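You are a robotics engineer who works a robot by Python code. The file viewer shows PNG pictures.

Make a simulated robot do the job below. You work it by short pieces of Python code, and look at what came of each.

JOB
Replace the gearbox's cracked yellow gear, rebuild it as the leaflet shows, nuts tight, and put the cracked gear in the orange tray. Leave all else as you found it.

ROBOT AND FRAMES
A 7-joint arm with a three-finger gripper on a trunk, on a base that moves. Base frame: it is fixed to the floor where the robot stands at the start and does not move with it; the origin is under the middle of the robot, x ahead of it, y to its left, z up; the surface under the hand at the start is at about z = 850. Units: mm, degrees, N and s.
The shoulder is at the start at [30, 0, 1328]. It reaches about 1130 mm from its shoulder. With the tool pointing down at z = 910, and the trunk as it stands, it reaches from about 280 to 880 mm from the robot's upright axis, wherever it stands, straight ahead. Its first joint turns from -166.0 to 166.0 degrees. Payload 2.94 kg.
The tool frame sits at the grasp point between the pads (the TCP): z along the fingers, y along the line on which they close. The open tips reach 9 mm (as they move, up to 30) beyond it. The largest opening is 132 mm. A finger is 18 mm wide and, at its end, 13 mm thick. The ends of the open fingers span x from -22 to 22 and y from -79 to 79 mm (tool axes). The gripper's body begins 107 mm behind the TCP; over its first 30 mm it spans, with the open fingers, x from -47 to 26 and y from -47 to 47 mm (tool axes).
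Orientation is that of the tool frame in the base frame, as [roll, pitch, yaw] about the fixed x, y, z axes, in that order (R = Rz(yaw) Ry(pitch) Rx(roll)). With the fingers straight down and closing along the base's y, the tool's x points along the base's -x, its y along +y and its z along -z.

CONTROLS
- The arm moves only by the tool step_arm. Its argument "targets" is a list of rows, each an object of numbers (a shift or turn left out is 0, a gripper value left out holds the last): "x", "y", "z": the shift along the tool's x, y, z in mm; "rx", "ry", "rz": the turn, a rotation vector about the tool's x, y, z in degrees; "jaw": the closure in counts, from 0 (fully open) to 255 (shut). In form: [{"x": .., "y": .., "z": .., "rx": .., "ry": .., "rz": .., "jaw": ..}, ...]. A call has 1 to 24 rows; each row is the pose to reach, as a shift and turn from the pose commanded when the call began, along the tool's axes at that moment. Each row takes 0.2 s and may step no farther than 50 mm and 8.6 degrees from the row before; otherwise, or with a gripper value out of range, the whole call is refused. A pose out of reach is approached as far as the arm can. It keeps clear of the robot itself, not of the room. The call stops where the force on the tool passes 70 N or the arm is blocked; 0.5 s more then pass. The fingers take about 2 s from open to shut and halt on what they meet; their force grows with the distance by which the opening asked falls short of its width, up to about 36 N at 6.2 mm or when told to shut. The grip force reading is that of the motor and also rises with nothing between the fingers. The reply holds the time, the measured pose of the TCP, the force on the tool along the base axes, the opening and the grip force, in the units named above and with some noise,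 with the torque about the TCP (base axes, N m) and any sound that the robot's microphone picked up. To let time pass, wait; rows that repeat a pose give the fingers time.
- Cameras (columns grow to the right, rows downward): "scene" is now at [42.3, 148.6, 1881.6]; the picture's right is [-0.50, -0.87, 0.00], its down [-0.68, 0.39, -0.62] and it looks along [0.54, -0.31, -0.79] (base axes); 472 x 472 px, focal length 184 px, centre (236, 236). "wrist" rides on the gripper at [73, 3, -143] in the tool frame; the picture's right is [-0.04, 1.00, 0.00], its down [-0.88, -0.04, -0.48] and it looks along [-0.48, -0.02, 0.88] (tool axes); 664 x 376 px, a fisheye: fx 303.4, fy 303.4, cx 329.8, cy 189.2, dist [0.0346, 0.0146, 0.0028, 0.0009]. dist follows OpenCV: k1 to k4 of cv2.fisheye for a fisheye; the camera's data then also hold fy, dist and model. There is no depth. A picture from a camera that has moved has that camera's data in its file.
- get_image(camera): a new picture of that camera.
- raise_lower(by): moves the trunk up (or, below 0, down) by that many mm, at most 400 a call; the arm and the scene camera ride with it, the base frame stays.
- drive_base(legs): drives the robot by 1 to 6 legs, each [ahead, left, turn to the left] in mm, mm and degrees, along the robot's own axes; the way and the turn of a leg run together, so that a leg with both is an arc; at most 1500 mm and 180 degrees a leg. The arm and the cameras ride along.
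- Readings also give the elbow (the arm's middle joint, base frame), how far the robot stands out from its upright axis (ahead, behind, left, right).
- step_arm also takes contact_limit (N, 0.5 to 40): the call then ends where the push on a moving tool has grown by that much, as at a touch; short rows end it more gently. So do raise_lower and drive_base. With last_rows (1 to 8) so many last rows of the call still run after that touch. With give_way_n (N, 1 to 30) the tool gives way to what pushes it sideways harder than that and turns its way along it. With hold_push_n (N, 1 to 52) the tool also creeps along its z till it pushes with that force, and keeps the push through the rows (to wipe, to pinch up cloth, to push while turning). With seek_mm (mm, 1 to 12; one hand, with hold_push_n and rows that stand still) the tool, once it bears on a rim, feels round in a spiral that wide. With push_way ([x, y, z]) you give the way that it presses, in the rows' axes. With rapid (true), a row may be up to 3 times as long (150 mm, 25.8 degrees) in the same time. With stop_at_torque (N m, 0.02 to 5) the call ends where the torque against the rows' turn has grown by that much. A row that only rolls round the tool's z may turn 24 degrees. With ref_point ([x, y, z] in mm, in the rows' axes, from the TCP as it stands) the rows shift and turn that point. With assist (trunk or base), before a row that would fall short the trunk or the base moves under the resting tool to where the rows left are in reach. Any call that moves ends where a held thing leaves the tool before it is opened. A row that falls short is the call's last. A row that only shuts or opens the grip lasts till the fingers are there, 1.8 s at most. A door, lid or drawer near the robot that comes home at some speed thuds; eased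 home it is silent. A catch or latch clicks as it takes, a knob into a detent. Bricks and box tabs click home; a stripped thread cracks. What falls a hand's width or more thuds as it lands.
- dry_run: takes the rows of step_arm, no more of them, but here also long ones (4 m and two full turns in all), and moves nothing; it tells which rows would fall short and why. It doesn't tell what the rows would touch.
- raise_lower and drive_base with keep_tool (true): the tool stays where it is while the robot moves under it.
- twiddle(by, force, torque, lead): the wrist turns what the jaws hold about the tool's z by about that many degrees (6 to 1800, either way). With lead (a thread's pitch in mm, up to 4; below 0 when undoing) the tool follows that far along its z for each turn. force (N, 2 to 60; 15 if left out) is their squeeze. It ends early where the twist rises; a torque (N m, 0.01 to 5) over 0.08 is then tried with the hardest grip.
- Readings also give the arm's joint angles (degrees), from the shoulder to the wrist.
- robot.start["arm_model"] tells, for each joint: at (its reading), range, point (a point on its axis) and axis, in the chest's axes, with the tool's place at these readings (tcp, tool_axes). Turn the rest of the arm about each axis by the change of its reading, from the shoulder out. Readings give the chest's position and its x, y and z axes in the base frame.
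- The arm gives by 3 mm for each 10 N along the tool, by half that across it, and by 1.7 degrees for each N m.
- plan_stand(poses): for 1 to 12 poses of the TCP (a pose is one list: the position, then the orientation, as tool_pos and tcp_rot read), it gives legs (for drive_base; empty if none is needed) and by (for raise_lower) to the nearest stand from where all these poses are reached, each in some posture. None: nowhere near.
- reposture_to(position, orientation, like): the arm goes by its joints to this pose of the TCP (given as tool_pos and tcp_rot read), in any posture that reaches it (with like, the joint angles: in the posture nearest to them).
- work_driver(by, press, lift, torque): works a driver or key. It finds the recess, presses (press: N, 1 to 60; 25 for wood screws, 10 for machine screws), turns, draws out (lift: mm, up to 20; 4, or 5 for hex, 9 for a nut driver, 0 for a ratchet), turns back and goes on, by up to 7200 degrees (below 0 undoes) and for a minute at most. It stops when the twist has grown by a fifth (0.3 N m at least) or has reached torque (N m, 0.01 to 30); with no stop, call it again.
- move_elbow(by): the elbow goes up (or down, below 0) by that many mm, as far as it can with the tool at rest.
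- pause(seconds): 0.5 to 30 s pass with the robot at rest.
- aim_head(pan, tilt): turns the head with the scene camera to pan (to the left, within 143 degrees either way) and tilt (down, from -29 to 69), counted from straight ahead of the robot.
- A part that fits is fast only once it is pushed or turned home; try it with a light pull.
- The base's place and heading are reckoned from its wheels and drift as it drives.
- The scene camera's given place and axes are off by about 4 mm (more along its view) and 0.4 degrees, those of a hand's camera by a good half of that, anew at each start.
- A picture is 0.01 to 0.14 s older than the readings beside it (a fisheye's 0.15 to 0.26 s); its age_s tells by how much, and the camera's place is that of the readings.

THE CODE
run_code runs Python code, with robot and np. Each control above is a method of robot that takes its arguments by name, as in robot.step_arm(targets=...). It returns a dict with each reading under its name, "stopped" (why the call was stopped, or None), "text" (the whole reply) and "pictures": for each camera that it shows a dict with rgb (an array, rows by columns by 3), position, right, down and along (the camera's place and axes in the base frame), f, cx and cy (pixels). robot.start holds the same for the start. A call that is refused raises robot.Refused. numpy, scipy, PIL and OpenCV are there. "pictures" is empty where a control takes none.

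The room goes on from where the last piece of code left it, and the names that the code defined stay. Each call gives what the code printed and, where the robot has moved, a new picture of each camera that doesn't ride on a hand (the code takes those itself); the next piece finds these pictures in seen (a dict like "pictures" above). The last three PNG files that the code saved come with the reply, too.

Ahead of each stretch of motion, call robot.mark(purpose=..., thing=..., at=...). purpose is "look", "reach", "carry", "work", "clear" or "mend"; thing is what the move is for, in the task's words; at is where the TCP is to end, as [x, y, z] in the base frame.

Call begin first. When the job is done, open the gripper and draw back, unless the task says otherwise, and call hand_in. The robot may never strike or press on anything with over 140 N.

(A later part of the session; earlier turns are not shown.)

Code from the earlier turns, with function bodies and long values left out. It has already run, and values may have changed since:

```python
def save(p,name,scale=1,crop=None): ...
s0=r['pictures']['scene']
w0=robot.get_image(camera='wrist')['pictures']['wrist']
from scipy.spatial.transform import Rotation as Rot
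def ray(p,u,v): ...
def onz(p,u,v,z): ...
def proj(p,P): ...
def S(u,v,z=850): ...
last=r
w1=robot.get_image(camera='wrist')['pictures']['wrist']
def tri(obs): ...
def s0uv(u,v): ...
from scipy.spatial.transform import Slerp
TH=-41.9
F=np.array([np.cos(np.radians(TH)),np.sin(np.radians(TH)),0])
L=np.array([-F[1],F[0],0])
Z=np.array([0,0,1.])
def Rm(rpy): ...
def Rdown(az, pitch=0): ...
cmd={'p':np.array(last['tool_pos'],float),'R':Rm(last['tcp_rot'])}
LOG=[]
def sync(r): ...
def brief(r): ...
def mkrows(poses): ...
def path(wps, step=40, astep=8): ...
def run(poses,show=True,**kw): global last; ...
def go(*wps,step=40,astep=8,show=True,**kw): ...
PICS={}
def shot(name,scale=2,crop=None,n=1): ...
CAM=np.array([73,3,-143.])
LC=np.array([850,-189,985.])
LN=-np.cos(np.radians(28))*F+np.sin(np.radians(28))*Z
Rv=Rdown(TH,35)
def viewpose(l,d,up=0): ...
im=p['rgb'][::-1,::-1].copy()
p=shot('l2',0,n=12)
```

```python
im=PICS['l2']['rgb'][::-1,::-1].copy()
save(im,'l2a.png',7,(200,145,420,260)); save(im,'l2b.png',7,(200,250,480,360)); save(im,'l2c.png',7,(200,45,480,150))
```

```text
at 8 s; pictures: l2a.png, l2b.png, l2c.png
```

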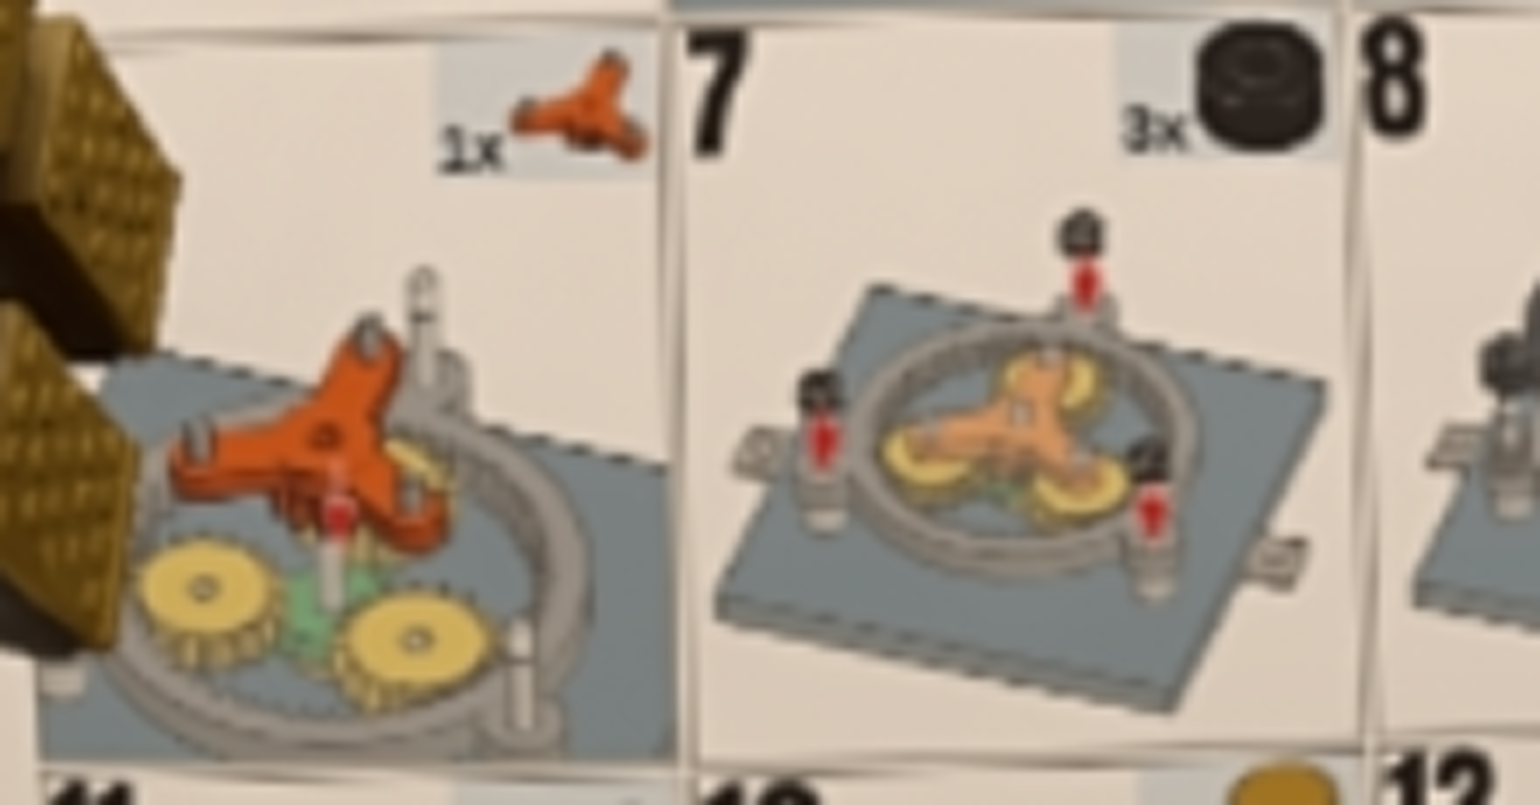

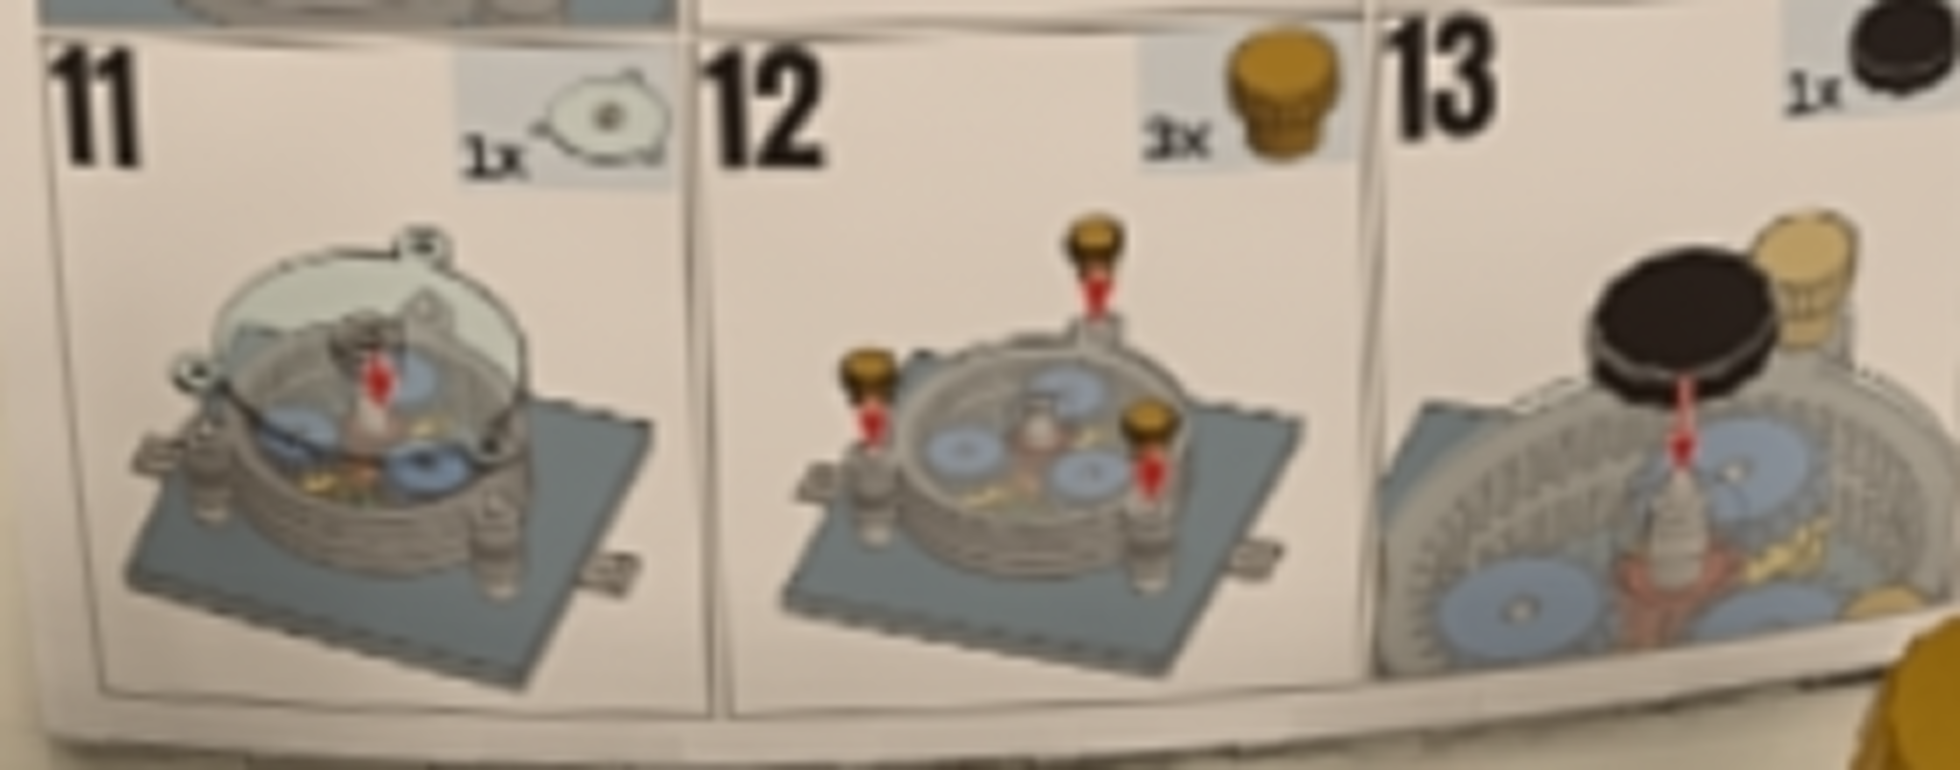

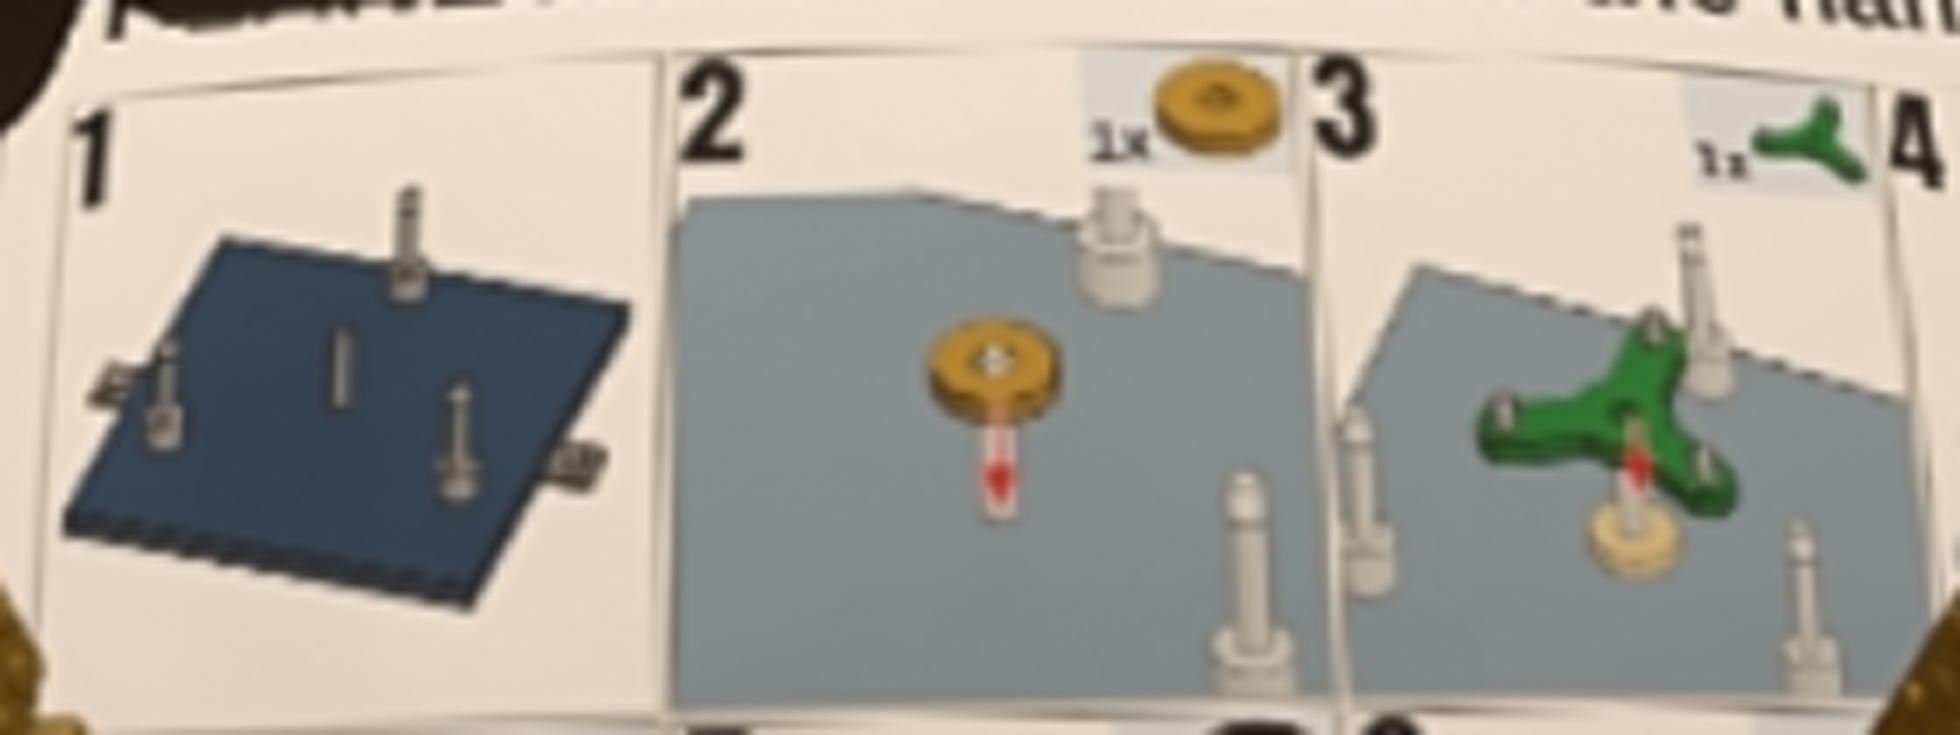

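```python
def uvf(name,u,v,s=2.5,off=(0,0)): return (PICS[name],663-((u+.5)/s-.5+off[0]),375-((v+.5)/s-.5+off[1]))
def uv(name,u,v,s=2,off=(0,0)): return (PICS[name],(u+.5)/s-.5+off[0],(v+.5)/s-.5+off[1])
PICS['w1']=w1
print('nutB',tri([uvf('l2',1224,884),uv('w1',302,768,4,(240,0))]))
print('leafBL',tri([uvf('l2',518,889),uvf('l1',163,839),uv('w1',765,510)]))
print('leafBR',tri([uvf('l2',1506,781),uvf('l1',1175,872),uv('w1',352,218)]))
print('leafTL',tri([uvf('l1',162,161),uvf('l2',1466,127)]))
print('leafTR',tri([uvf('l2',1466,127),uv('w1',63,580)]))
for z in (930,940,950,960):
    print(z,[onz(*uv('w1',u,v,4,(240,0)),z).round(1) for u,v in [(392,282),(764,620),(302,768),(497,585)]])
```

```text
nutB (array([748.79040777, -93.25061331, 945.41721286]), [[-0.1, -0.4], [-0.1, 0.2]])
leafBL (array([933.09439221,  12.6041662 , 851.91735668]), [[-1.8, -0.1], [-1.1, -0.5], [1.3, 0.9]])
leafBR (array([ 653.22924822, -296.16297417,  852.33172059]), [[0.2, 1.2], [1.2, -0.2], [0.0, -1.1]])
leafTL (array([ 750.88154851, -101.89042119, 1100.9362458 ]), [[-0.4, -1.7], [-0.3, 1.6]])
leafTR (array([ 761.82487906, -391.68284672, 1113.80562244]), [[1.2, 1.7], [0.2, -2.2]])
930 [array([612. , -62.5, 930. ]), array([711.6,  46.6, 930. ]), array([756.9, -94.3, 930. ]), array([699. , -34.7, 930. ])]
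940 [array([610.9, -62.7, 940. ]), array([707.5,  43. , 940. ]), array([751.5, -93.5, 940. ]), array([695.4, -35.8, 940. ])]
950 [array([609.9, -62.9, 950. ]), array([703.5,  39.5, 950. ]), array([746. , -92.8, 950. ]), array([691.7, -36.8, 950. ])]
960 [array([608.9, -63.2, 960. ]), array([699.4,  36. , 960. ]), array([740.6, -92. , 960. ]), array([688. , -37.9, 960. ])]
at 8 s; pictures: none, as the robot has not moved
```

```python
C=np.array([688.2,-38.3,0])
def G(f,l,z): return C+f*F+l*L+z*Z
robot.mark(purpose='reach',thing='handwheel',at=G(-55,0,1000).round().tolist())
go((G(20,30,1020),Rdown(TH,30)),(G(-55,0,1000),Rdown(TH,25)))
p=shot('g1',2,n=12); save(p,'g1c.png',5,(200,40,470,300))
```

```text
t 10.1 pos [647.1, -3.2, 998.0] rot [179.9, 25.1, 138.3] F [0.6, -0.2, -0.6] T [0.0, 0.04, 0.0] open 131.9 gf 0.0 stop None
  q [39.6, -22.1, 84.8, 92.7, 60.8, -1.0, -58.5]
  >> joints allow a turn about the tool's z of: [330.0, -170.0]
at 10 s; pictures: scene, g1.png, g1c.png
```

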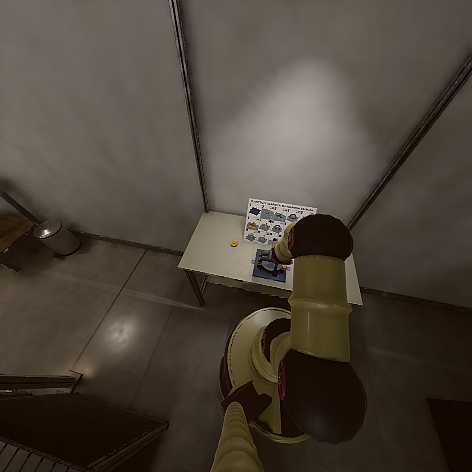

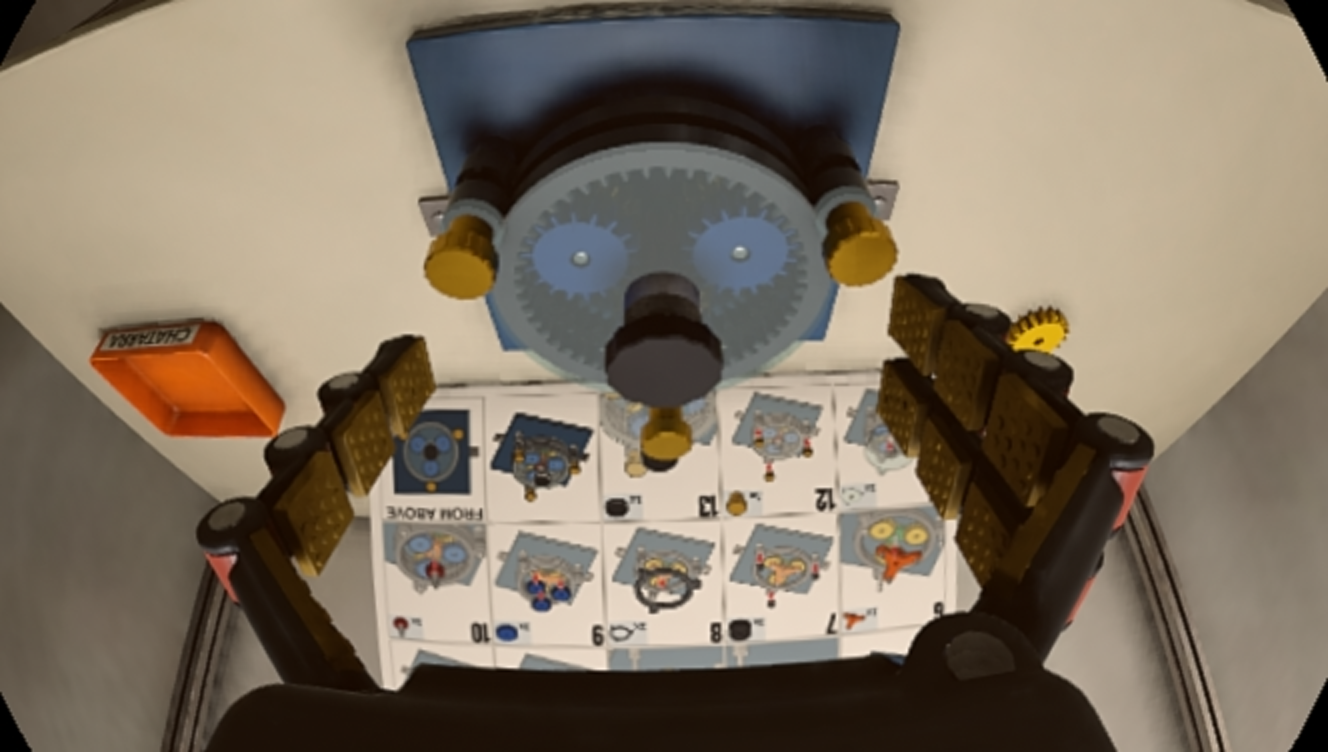

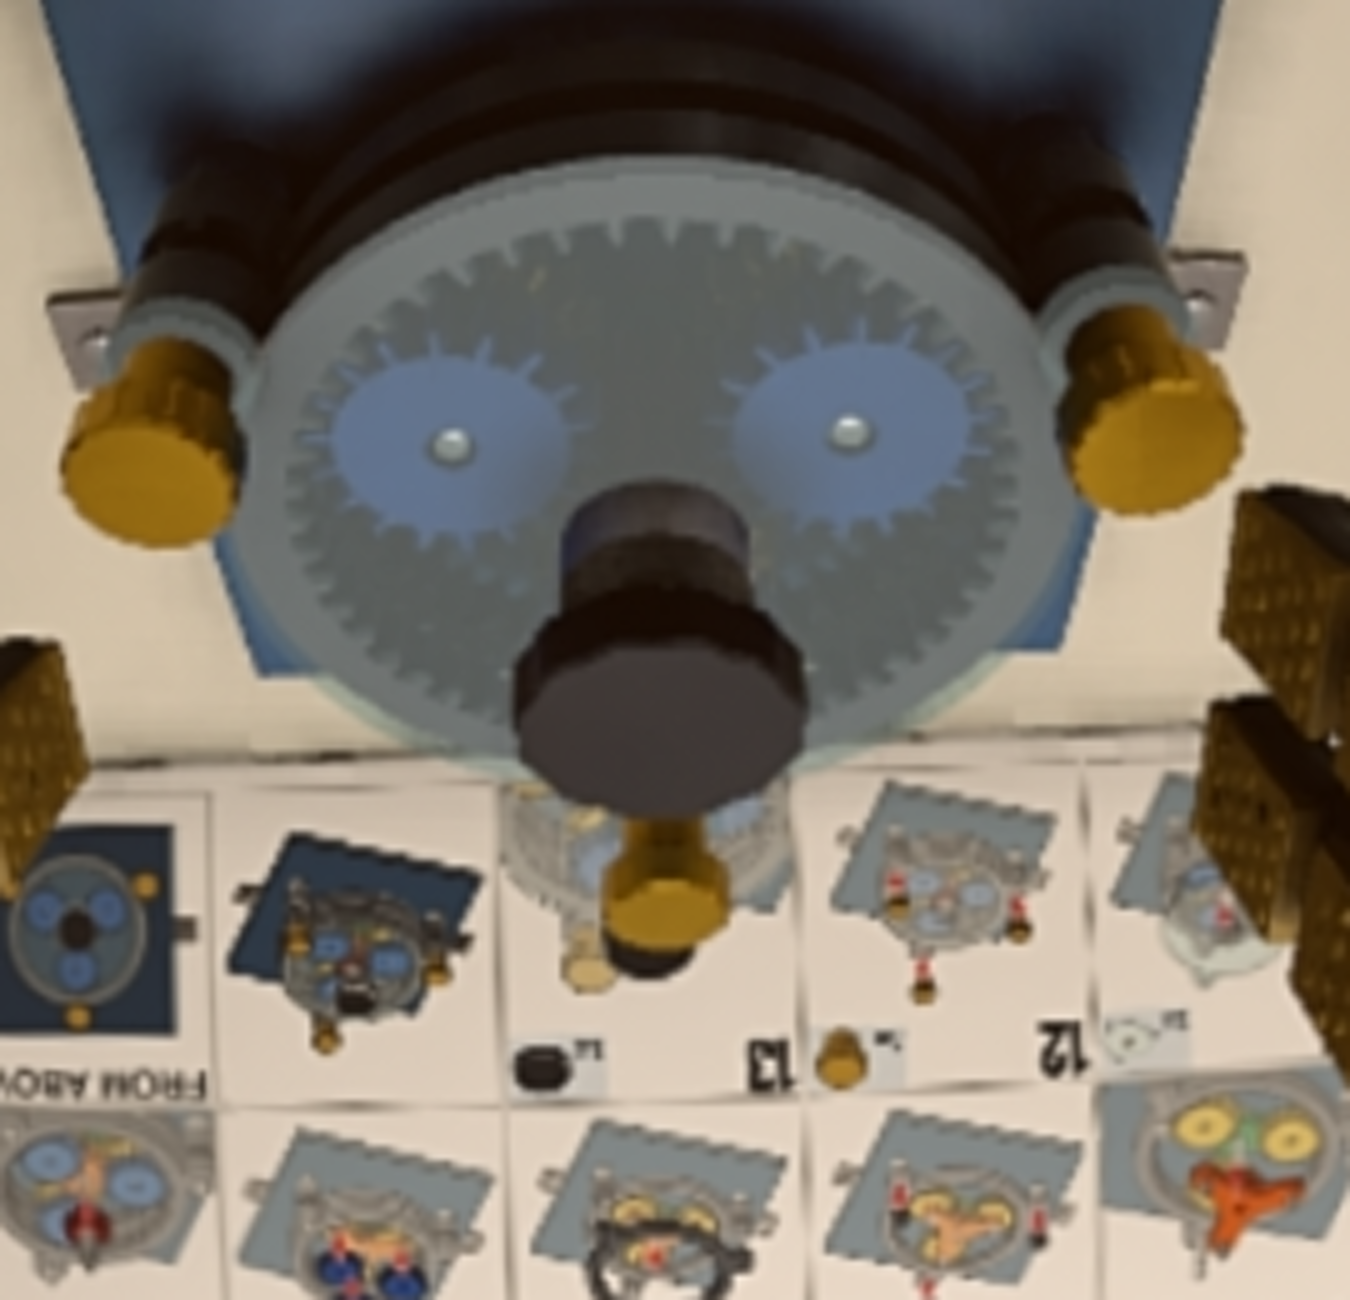

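```python
def gam(im,g=0.5): return (255*(im.astype(float)/255)**g).astype(np.uint8)
save(gam(PICS['g1']['rgb'],0.45),'g1d.png',6,(195,0,465,215))
robot.mark(purpose='reach',thing='handwheel',at=G(0,0,995).round().tolist())
go((G(0,0,995),Rdown(TH),110))
p=shot('g2',2,n=12); save(gam(p['rgb'],0.7),'g2c.png',5,(190,20,470,280))
```

```text
t 15.3 pos [687.3, -40.7, 995.5] rot [179.9, -0.2, 138.1] F [0.9, 0.0, 0.9] T [-0.02, 0.0, -0.01] open 74.5 gf 0.1 stop None
  q [40.6, 44.5, -7.0, 122.0, 0.5, 20.3, 1.2]
  >> joints allow a turn about the tool's z of: [170.0, -170.0]
at 15 s; pictures: scene, g1d.png, g2.png, g2c.png
```

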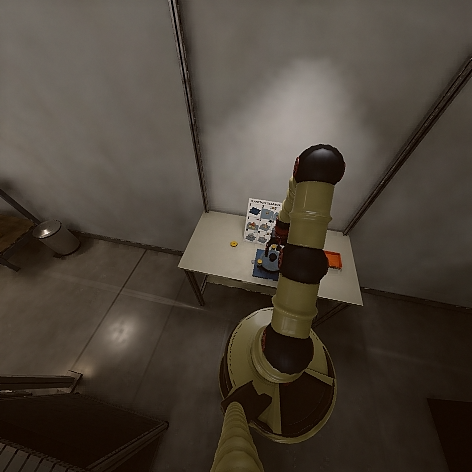

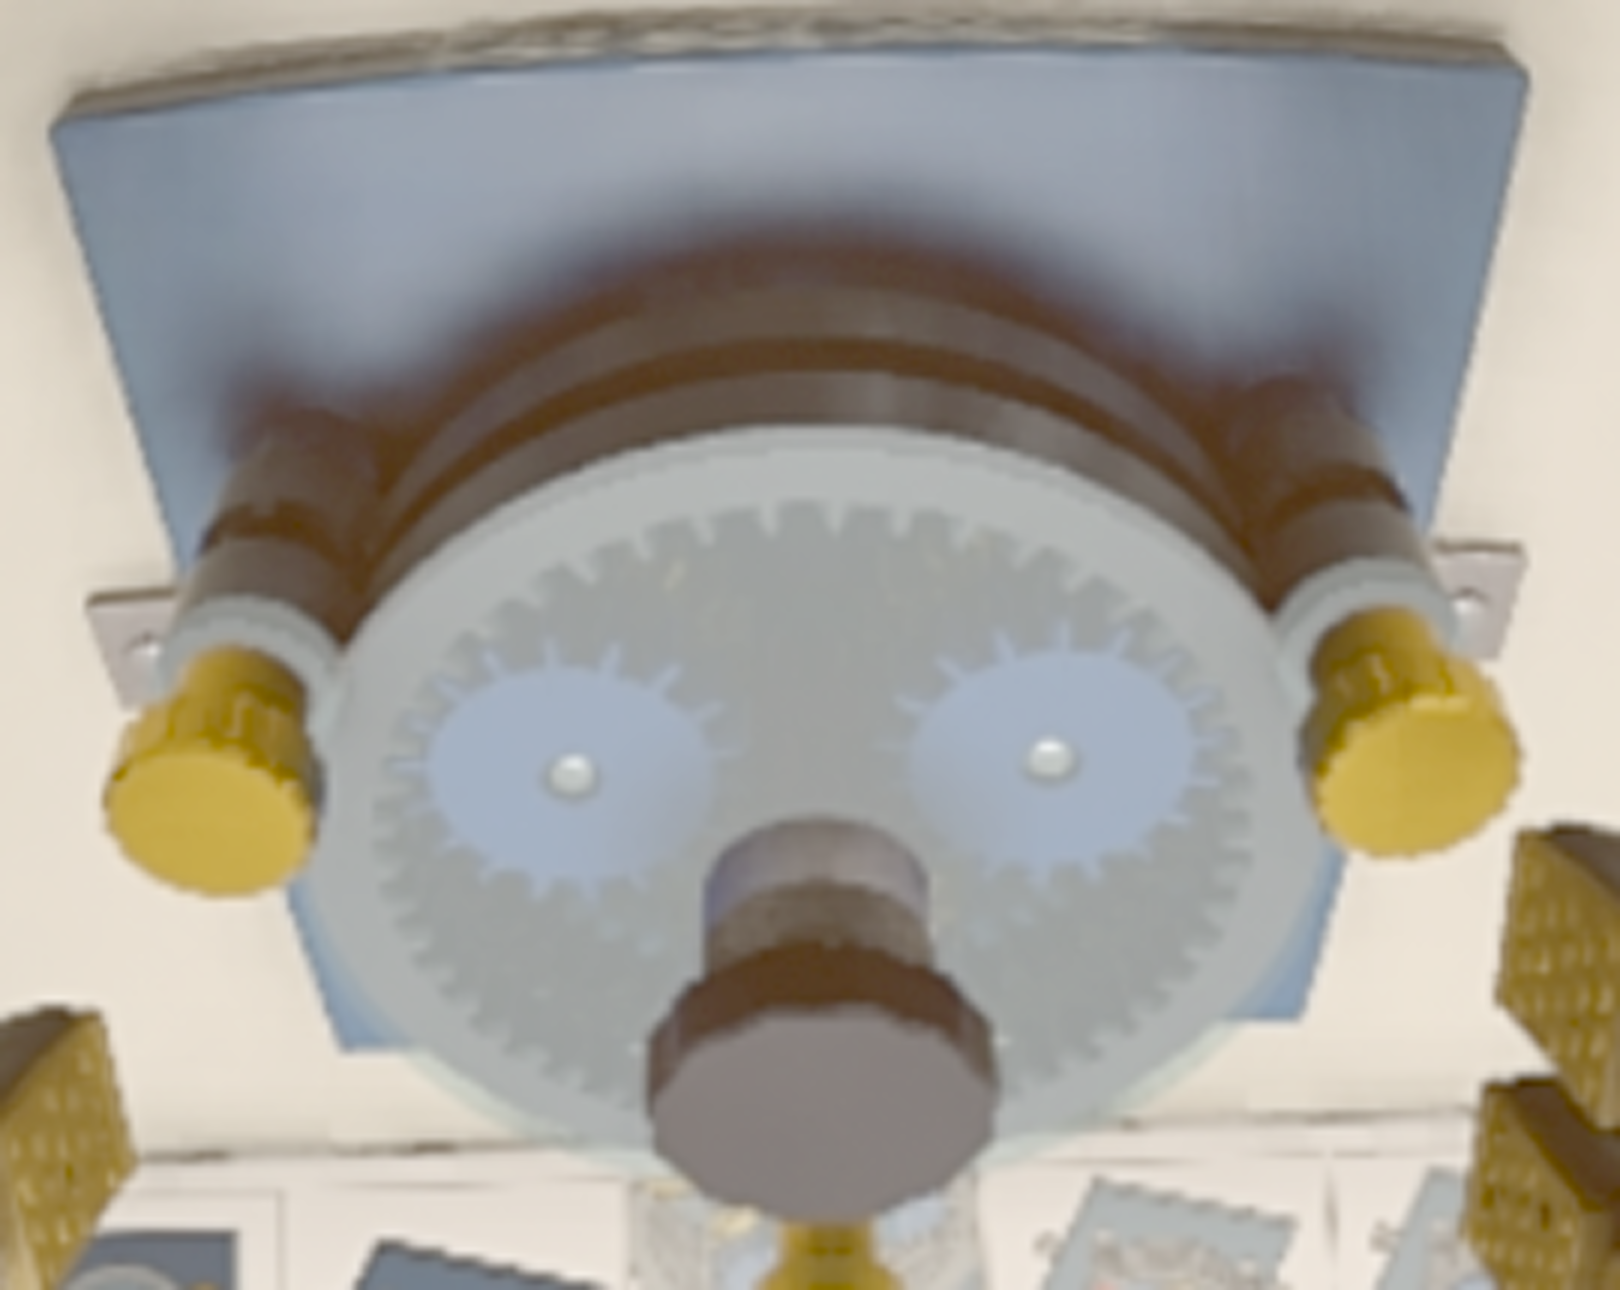

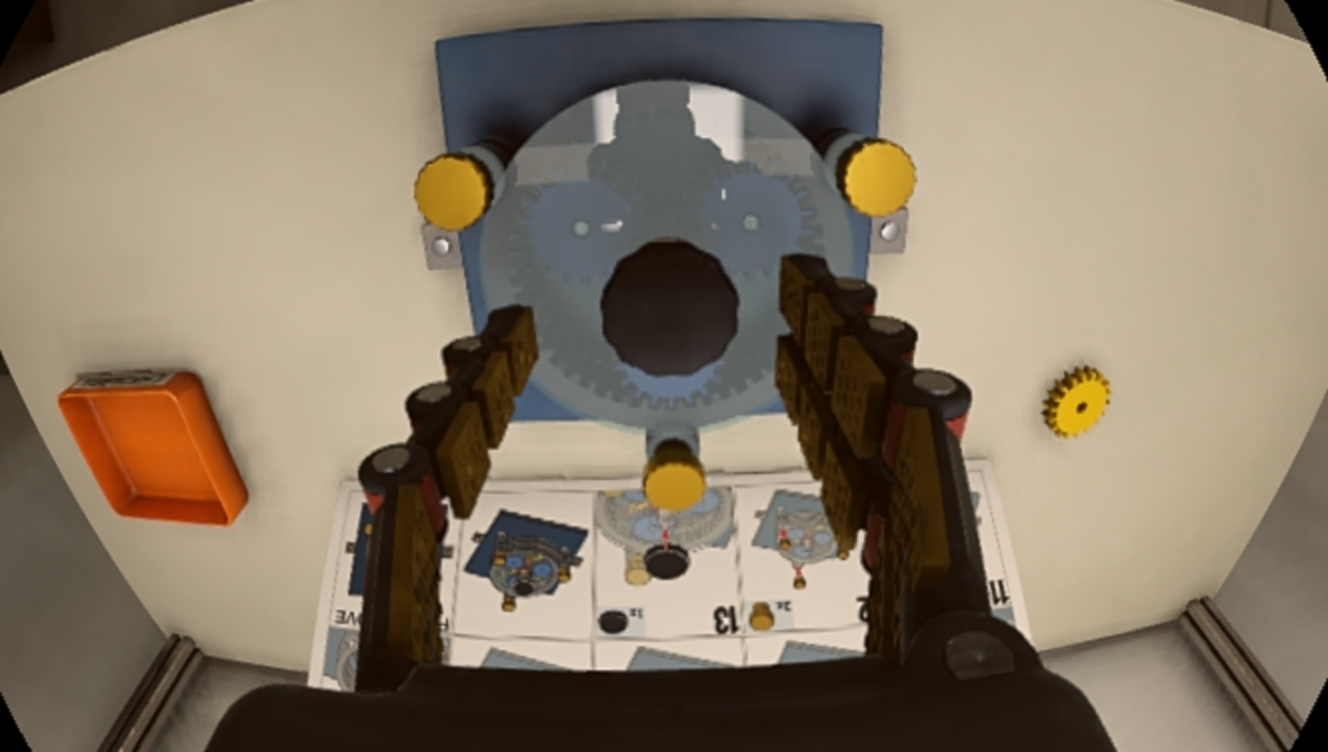

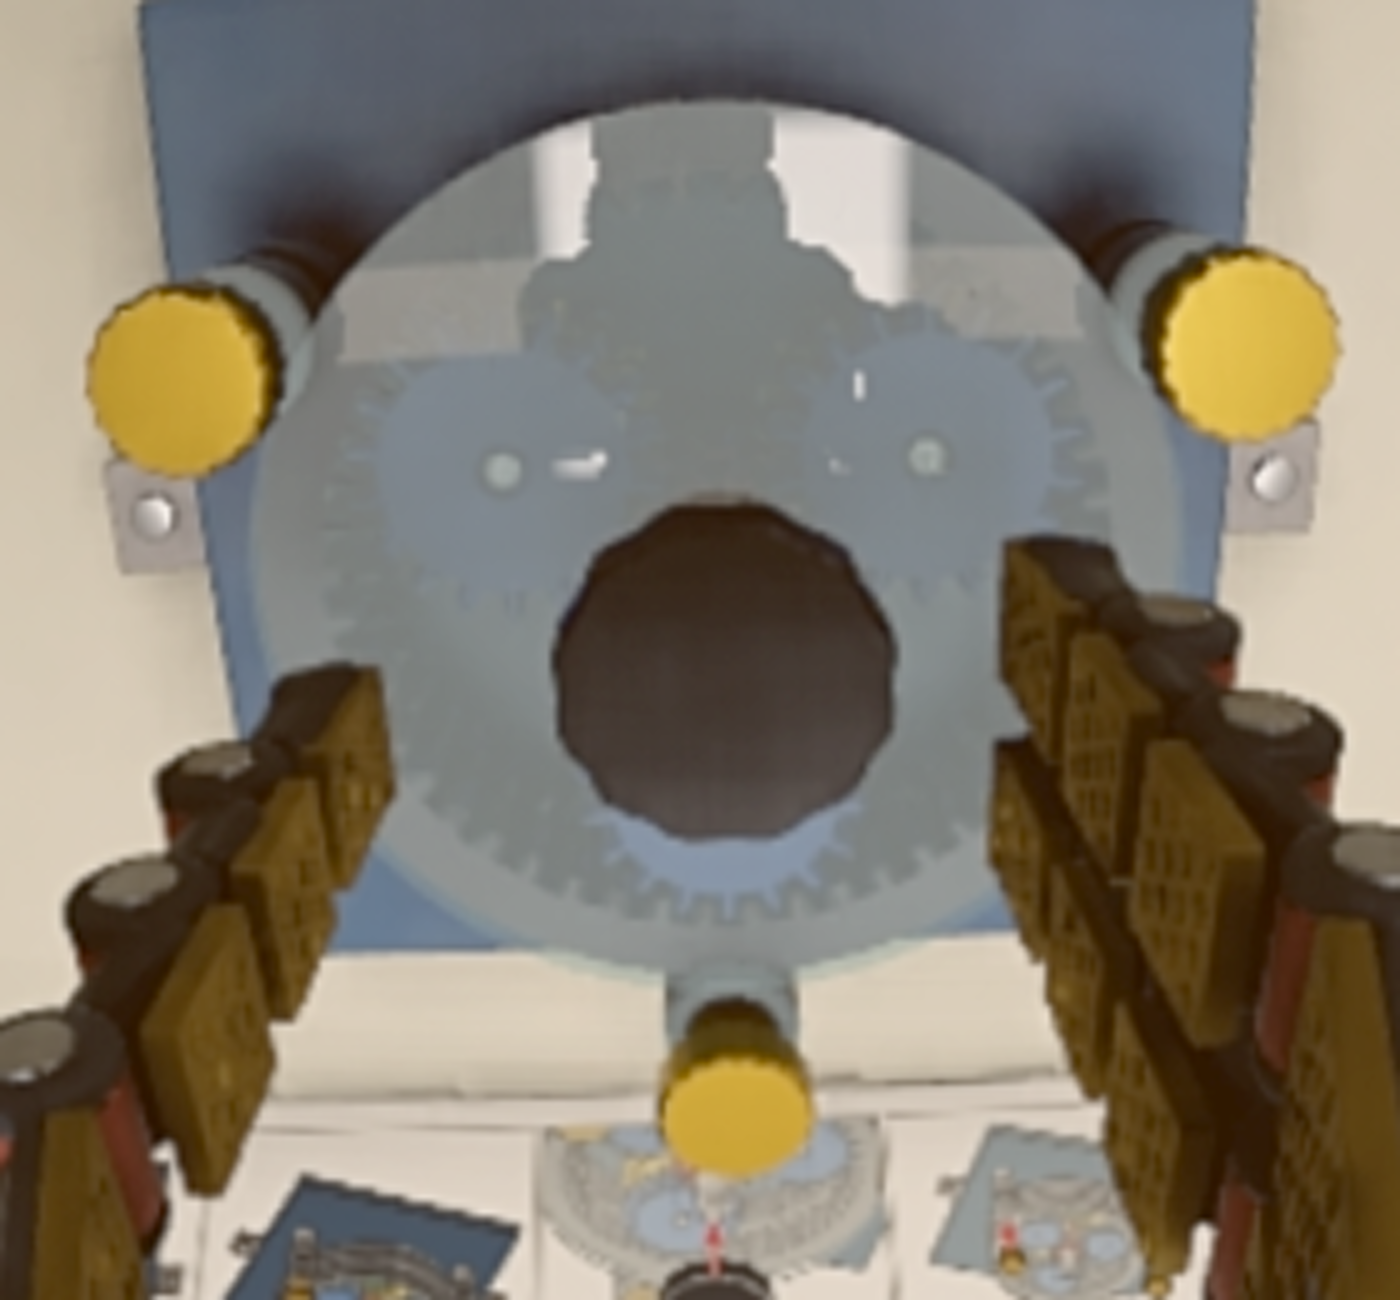

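```python
from scipy.optimize import least_squares
w1['tcp']=np.array([652.0,-72.2,1116.1]); w1['R']=Rm([179.9,-0.2,-179.7])
for n,p in PICS.items():
    R=p['R']; print(n,(R.T@(p['position']-p['tcp'])).round(2),(R.T@p['right']).round(4),(R.T@p['down']).round(4),(R.T@p['along']).round(4))
g2=PICS['g2']; 
def toolcam(p):
    q=dict(p); R=p['R']; q['position']=R.T@(p['position']-p['tcp'])
    for k in('right','down','along'): q[k]=R.T@p[k]
    return q
tc=toolcam(g2)
for (u,v,y) in [(380,668,-37.25),(395,785,-37.25),(1005,543,37.25),(1003,665,37.25),(995,745,37.25),(990,855,37.25)]:
    _,a,b=uv('g2',u,v,5,(190,20)); d=ray(tc,a,b); print((tc['position']+d*(y-tc['position'][1])/d[1]).round(1))
tc=toolcam(PICS['g1'])
save(gam(PICS['g1']['rgb'],0.6),'f1.png',8,(170,120,500,240))
save(gam(PICS['g2']['rgb'],0.6),'f2.png',10,(235,115,425,215))
```

```text
l1 [  74.      1.23 -142.1 ] [-4.300e-02  9.991e-01 -5.000e-04] [-0.8797 -0.0381 -0.474 ] [-0.4736 -0.02    0.8805]
l2 [  74.22    2.52 -142.87] [-4.43e-02  9.99e-01 -8.00e-04] [-0.8785 -0.0392 -0.4762] [-0.4759 -0.0205  0.8794]
w1 [  74.48    3.34 -142.14] [-0.042   0.9991  0.0017] [-0.8788 -0.0362 -0.476 ] [-0.4756 -0.0215  0.8794]
g1 [  73.93    3.86 -143.4 ] [-4.30e-02  9.99e-01  9.00e-04] [-0.88   -0.0374 -0.4735] [-0.4729 -0.0211  0.8809]
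g2 [  73.83    3.51 -142.14] [-4.230e-02  9.991e-01  9.000e-04] [-0.8777 -0.0367 -0.4778] [-0.4773 -0.021   0.8784]
[ 10.1 -37.2  22.5]
[ -4.9 -37.2  21.7]
[20.1 37.2 29.8]
[ 5.1 37.2 28.2]
[-6.9 37.2 31. ]
[-22.6  37.2  30.5]
at 15 s; pictures: f2.png
```

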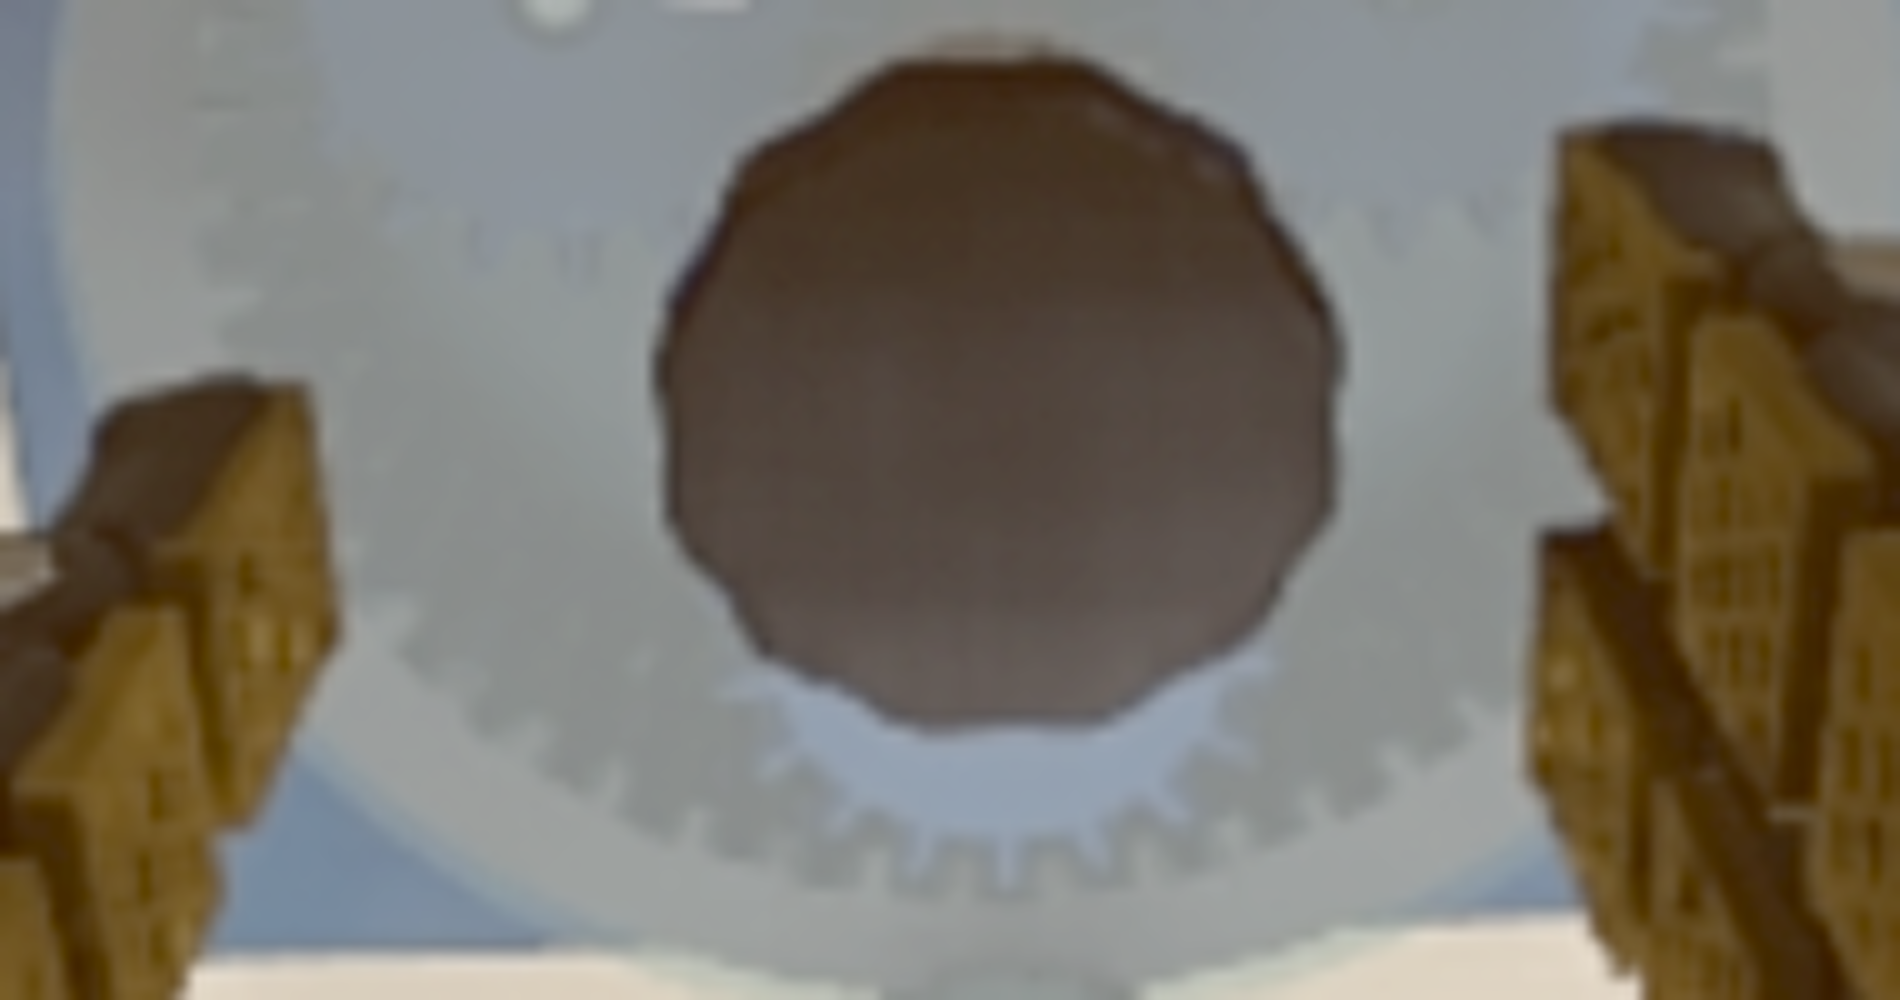

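```python
for i in range(6):
    r=robot.get_image(camera='wrist'); p=r['pictures']['wrist']; print(p['position'],p['right'],p['along'])
print(r['text'], r['taken'])
print(robot.start['pictures'].keys())
for i in range(4):
    r=robot.pause(seconds=0.5); print(r['tool_pos'],r['tcp_rot'],r['ft_force'],r['ft_torque'],r['opening'],r['chest position'],r['joint angles'])
print(r['text'])
import os; print(os.listdir('.'))
```

```text
[ 634.9   10.7 1137.9] [6.987e-01 7.154e-01 7.000e-04] [ 0.34   -0.3312 -0.8801]
[ 634.9   10.7 1137.9] [6.987e-01 7.154e-01 7.000e-04] [ 0.34   -0.3312 -0.8801]
[ 634.9   10.7 1137.9] [6.987e-01 7.154e-01 7.000e-04] [ 0.34   -0.3312 -0.8801]
[ 634.9   10.7 1137.9] [6.987e-01 7.154e-01 7.000e-04] [ 0.34   -0.3312 -0.8801]
[ 634.9   10.7 1137.9] [6.987e-01 7.154e-01 7.000e-04] [ 0.34   -0.3312 -0.8801]
[ 634.9   10.7 1137.9] [6.987e-01 7.154e-01 7.000e-04] [ 0.34   -0.3312 -0.8801]
taken 
dict_keys(['scene', 'wrist'])
[687.4, -40.4, 994.4] [179.9, -0.1, 138.1] [-1.7, 0.7, 0.5] [-0.03, -0.01, 0.03] 75.0 [268.6, 286.7, 1325.8] [40.5, 44.5, -6.9, 122.0, 0.5, 20.3, 1.3]
[687.3, -40.4, 994.6] [179.9, -0.1, 138.1] [0.6, 0.6, 0.3] [0.0, 0.02, 0.04] 75.0 [268.4, 286.8, 1325.8] [40.5, 44.5, -6.9, 122.0, 0.5, 20.3, 1.3]
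[687.3, -40.4, 994.5] [179.9, -0.1, 138.1] [-0.4, 0.1, -0.2] [0.02, 0.01, 0.01] 75.0 [268.4, 286.7, 1325.8] [40.5, 44.5, -6.9, 122.0, 0.5, 20.3, 1.3]
[687.3, -40.4, 994.5] [179.9, -0.1, 138.1] [-0.1, 0.1, 0.0] [-0.01, 0.0, 0.0] 75.0 [268.5, 286.7, 1325.8] [40.5, 44.5, -6.9, 122.0, 0.5, 20.3, 1.3]
t: 17.4
tool_pos: [687.3, -40.4, 994.5]
tcp_rot: [179.9, -0.1, 138.1]
ft_force: [-0.1, 0.1, 0.0]
mean force: [0.14, -0.39, -0.02]
ft_torque: [-0.01, 0.0, 0.0]
opening: 75.0
finger_force: 0.0
joint angles: [40.5, 44.5, -6.9, 122.0, 0.5, 20.3, 1.3]
elbow: [544.0, 78.3, 1638.9]
trunk travel left (down, up): [-392.0, 148.0]
robot x, y, heading: [261.3, 289.4, 0.7]
stands out: [487.0, 302.0, 271.0, 398.0]
chest position: [268.5, 286.7, 1325.8]
chest axes: [[1.0, 0.0064, -0.0041], [-0.0064, 1.0, 0.0021], [0.0041, -0.0021, 1.0]]
head pan, tilt: [-29.8, 51.5]
['l1.png', 'now.json', 'g1c.png', '.link', 's0.png', 'l2c.png', 'l2.png', '.new', 'l2b.png', 'l2a.png', '.mark', 'g1d.png', 'f2.png', '.shown', 's0f.png', 'l1a.png', 'l1b.png', 'g2c.png', 'w1c.png', 'printed.txt', 'w0.png', 'pics', 'g2.png', 'f1.png', 'g1.png', 'w1.png']
at 17 s; pictures: scene
```

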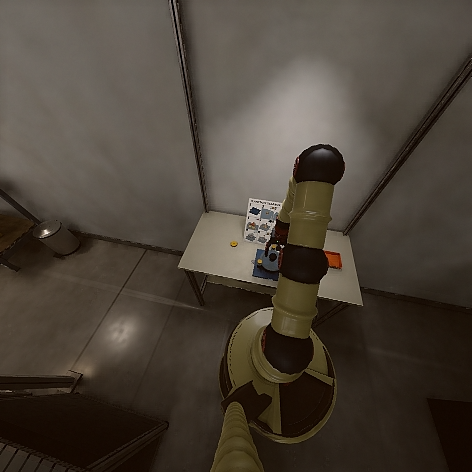

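```python
def camR(p):
    M=np.stack([p['right'],p['down'],p['along']],1); U,_,Vt=np.linalg.svd(M); return U@Vt
p=robot.get_image(camera='wrist')['pictures']['wrist']
R=Rm([179.9,-0.12,138.1]); t=np.array([687.32,-40.4,994.5])
M1=(R.T@camR(p),R.T@(p['position']-t))
R=Rm(robot.start['tcp_rot']); t=np.array(robot.start['tool_pos'])
M0=(R.T@camR(w0),R.T@(w0['position']-t))
print(M1,M0)
MR=Rot.from_matrix([M1[0],M0[0]]).mean().as_matrix(); Mt=(M1[1]+M0[1])/2
def tcp_of(p):
    R=camR(p)@MR.T; return p['position']-R@Mt,R
for n,p in PICS.items():
    p['tcp'],p['R']=tcp_of(p); p['raw']={k:p[k].copy() for k in('position','right','down','along')}
    print(n,p['tcp'].round(1),Rot.from_matrix(p['R']).as_euler('xyz',degrees=True).round(2))
OBS={
'nutR':[uv('w1',392,282,4,(240,0)),uv('g1',149,494,5,(200,40)),uv('g2',177,385,5,(190,20))],
'nutL':[uv('w1',764,620,4,(240,0)),uv('g1',1156,455,5,(200,40)),uv('g2',1251,347,5,(190,20))],
'nutB':[uv('w1',302,768,4,(240,0)),uv('g1',666,913,5,(200,40)),uv('g2',736,1119,5,(190,20)),uvf('l2',1224,884)],
'knob':[uv('w1',497,587,4,(240,0)),uv('g1',661,728,5,(200,40)),uv('g2',725,686,5,(190,20))],
'pinR':[uv('w1',440,420,4,(240,0)),uv('g1',451,446,5,(200,40)),uv('g2',503,470,5,(190,20))],
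'pinL':[uv('w1',599,555,4,(240,0)),uv('g1',850,432,5,(200,40)),uv('g2',927,457,5,(190,20))],
'pFR':[uv('w1',437,65,4,(240,0)),uv('g1',53,128,6,(195,0)),uv('g2',436,41)],
'pFL':[uv('w1',857,468,4,(240,0)),uv('g1',1529,72,6,(195,0)),uv('g2',882,26)],
'pBR':[uv('w1',61,524,4,(240,0)),uv('g1',342,1051,6,(195,0))],
'pBL':[uv('w1',484,837,4,(240,0)),uv('g1',1299,1020,6,(195,0))],
'tabR':[uv('w1',207,274,4,(240,0)),uv('g2',154,516,5,(190,20))],
'tabL':[uv('w1',683,673,4,(240,0)),uv('g2',1273,478,5,(190,20)),uv('g1',1466,605,6,(195,0))],
'spare':[uv('w1',844,520),uv('g2',1082,408),uv('g1',1042,340)],
'leafBL':[uvf('l2',518,889),uvf('l1',163,839),uv('w1',765,510),uv('g2',988,460)],
'leafBR':[uvf('l2',1506,781),uvf('l1',1175,872),uv('w1',352,218),uv('g2',343,482)],
}
def loc(X): d=np.asarray(X)-C; return np.array([d@F,d@L,d[2]])
for k,o in OBS.items():
    X,e=tri(o); print(k,X.round(1),loc(X).round(1),e)
```

```text
(array([[-4.12221509e-02, -8.77981265e-01, -4.76916798e-01],
       [ 9.99149636e-01, -3.66335905e-02, -1.89204721e-02],
       [-8.59354604e-04, -4.77291188e-01,  8.78744777e-01]]), array([  73.73744051,    4.35354839, -142.53849614])) (array([[-0.04231784, -0.87799262, -0.47679992],
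       [ 0.99909971, -0.03575725, -0.02282957],
       [ 0.00299514, -0.47733676,  0.87871534]]), array([  72.50081889,    2.65018532, -143.34339112]))
l1 [ 733.6 -205.7 1020.8] [-179.85   34.89  138.21]
l2 [ 849.8  -71.5 1019.6] [179.99  34.83 138.03]
w1 [ 650.4  -72.5 1115.2] [ 179.93   -0.29 -179.72]
g1 [646.3  -2.1 997.5] [179.85  24.85 138.22]
g2 [686.8 -40.3 994.7] [ 1.7989e+02 -1.7000e-01  1.3807e+02]
nutR [610.8 -63.3 943.8] [-40.9 -70.2 943.8] [[-0.4, 0.3], [1.2, 0.0], [-1.1, -1.1]]
nutL [706.6  41.7 942.7] [-39.7  71.8 942.7] [[-0.4, 0.1], [0.9, 0.3], [-0.7, -0.7]]
nutB [749.2 -93.9 942.9] [ 8.260e+01 -6.000e-01  9.429e+02] [[-0.6, -0.4], [0.9, 1.4], [-1.0, -0.5], [1.4, -1.6]]
knob [689.1 -38.3 957.5] [7.000e-01 6.000e-01 9.575e+02] [[-0.6, -0.3], [1.4, 0.6], [-0.6, -0.9]]
pinR [653.6 -50.  912.5] [-17.9 -31.8 912.5] [[-0.4, -0.3], [1.3, 0.4], [-0.6, -0.6]]
pinL [696.8  -2.3 912.3] [-17.6  32.5 912.3] [[-0.5, 0.2], [0.9, 0.3], [-0.6, -1.0]]
pFR [550.  -45.4 861.5] [-98.1 -97.6 861.5] [[-0.3, -0.1], [0.9, 0.2], [-0.4, -0.5]]
pFL [683.2 101.  859.2] [-96.7 100.3 859.2] [[-0.3, 0.3], [0.6, 0.0], [-0.6, -0.6]]
pBR [ 694.6 -177.5  862.2] [ 97.7 -99.3 862.2] [[-0.2, -0.3], [0.4, 0.1]]
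pBL [825.2 -31.7 863.6] [ 97.6  96.4 863.6] [[-0.3, -0.4], [0.6, 0.2]]
tabR [ 614.3 -120.9  855.4] [ 1.000e-01 -1.108e+02  8.554e+02] [[-0.1, 0.1], [-0.1, -0.2]]
tabL [764.9  44.1 851.2] [  2.1 112.6 851.2] [[-0.3, 0.2], [-0.0, -0.7], [0.2, 0.2]]
spare [944.   82.6 857.9] [109.6 260.8 857.9] [[-0.2, 0.4], [0.6, -0.8], [-0.7, 0.1]]
leafBL [932.7  12.4 852.7] [148.1 201.  852.7] [[-1.9, 0.2], [-0.9, -0.2], [1.2, 1.1], [-0.2, -0.6]]
leafBR [ 653.7 -295.7  853.4] [ 146.2 -214.6  853.4] [[0.1, 1.7], [1.5, 0.4], [0.1, -0.7], [-0.4, -1.2]]
at 17 s; pictures: none, as the robot has not moved
```

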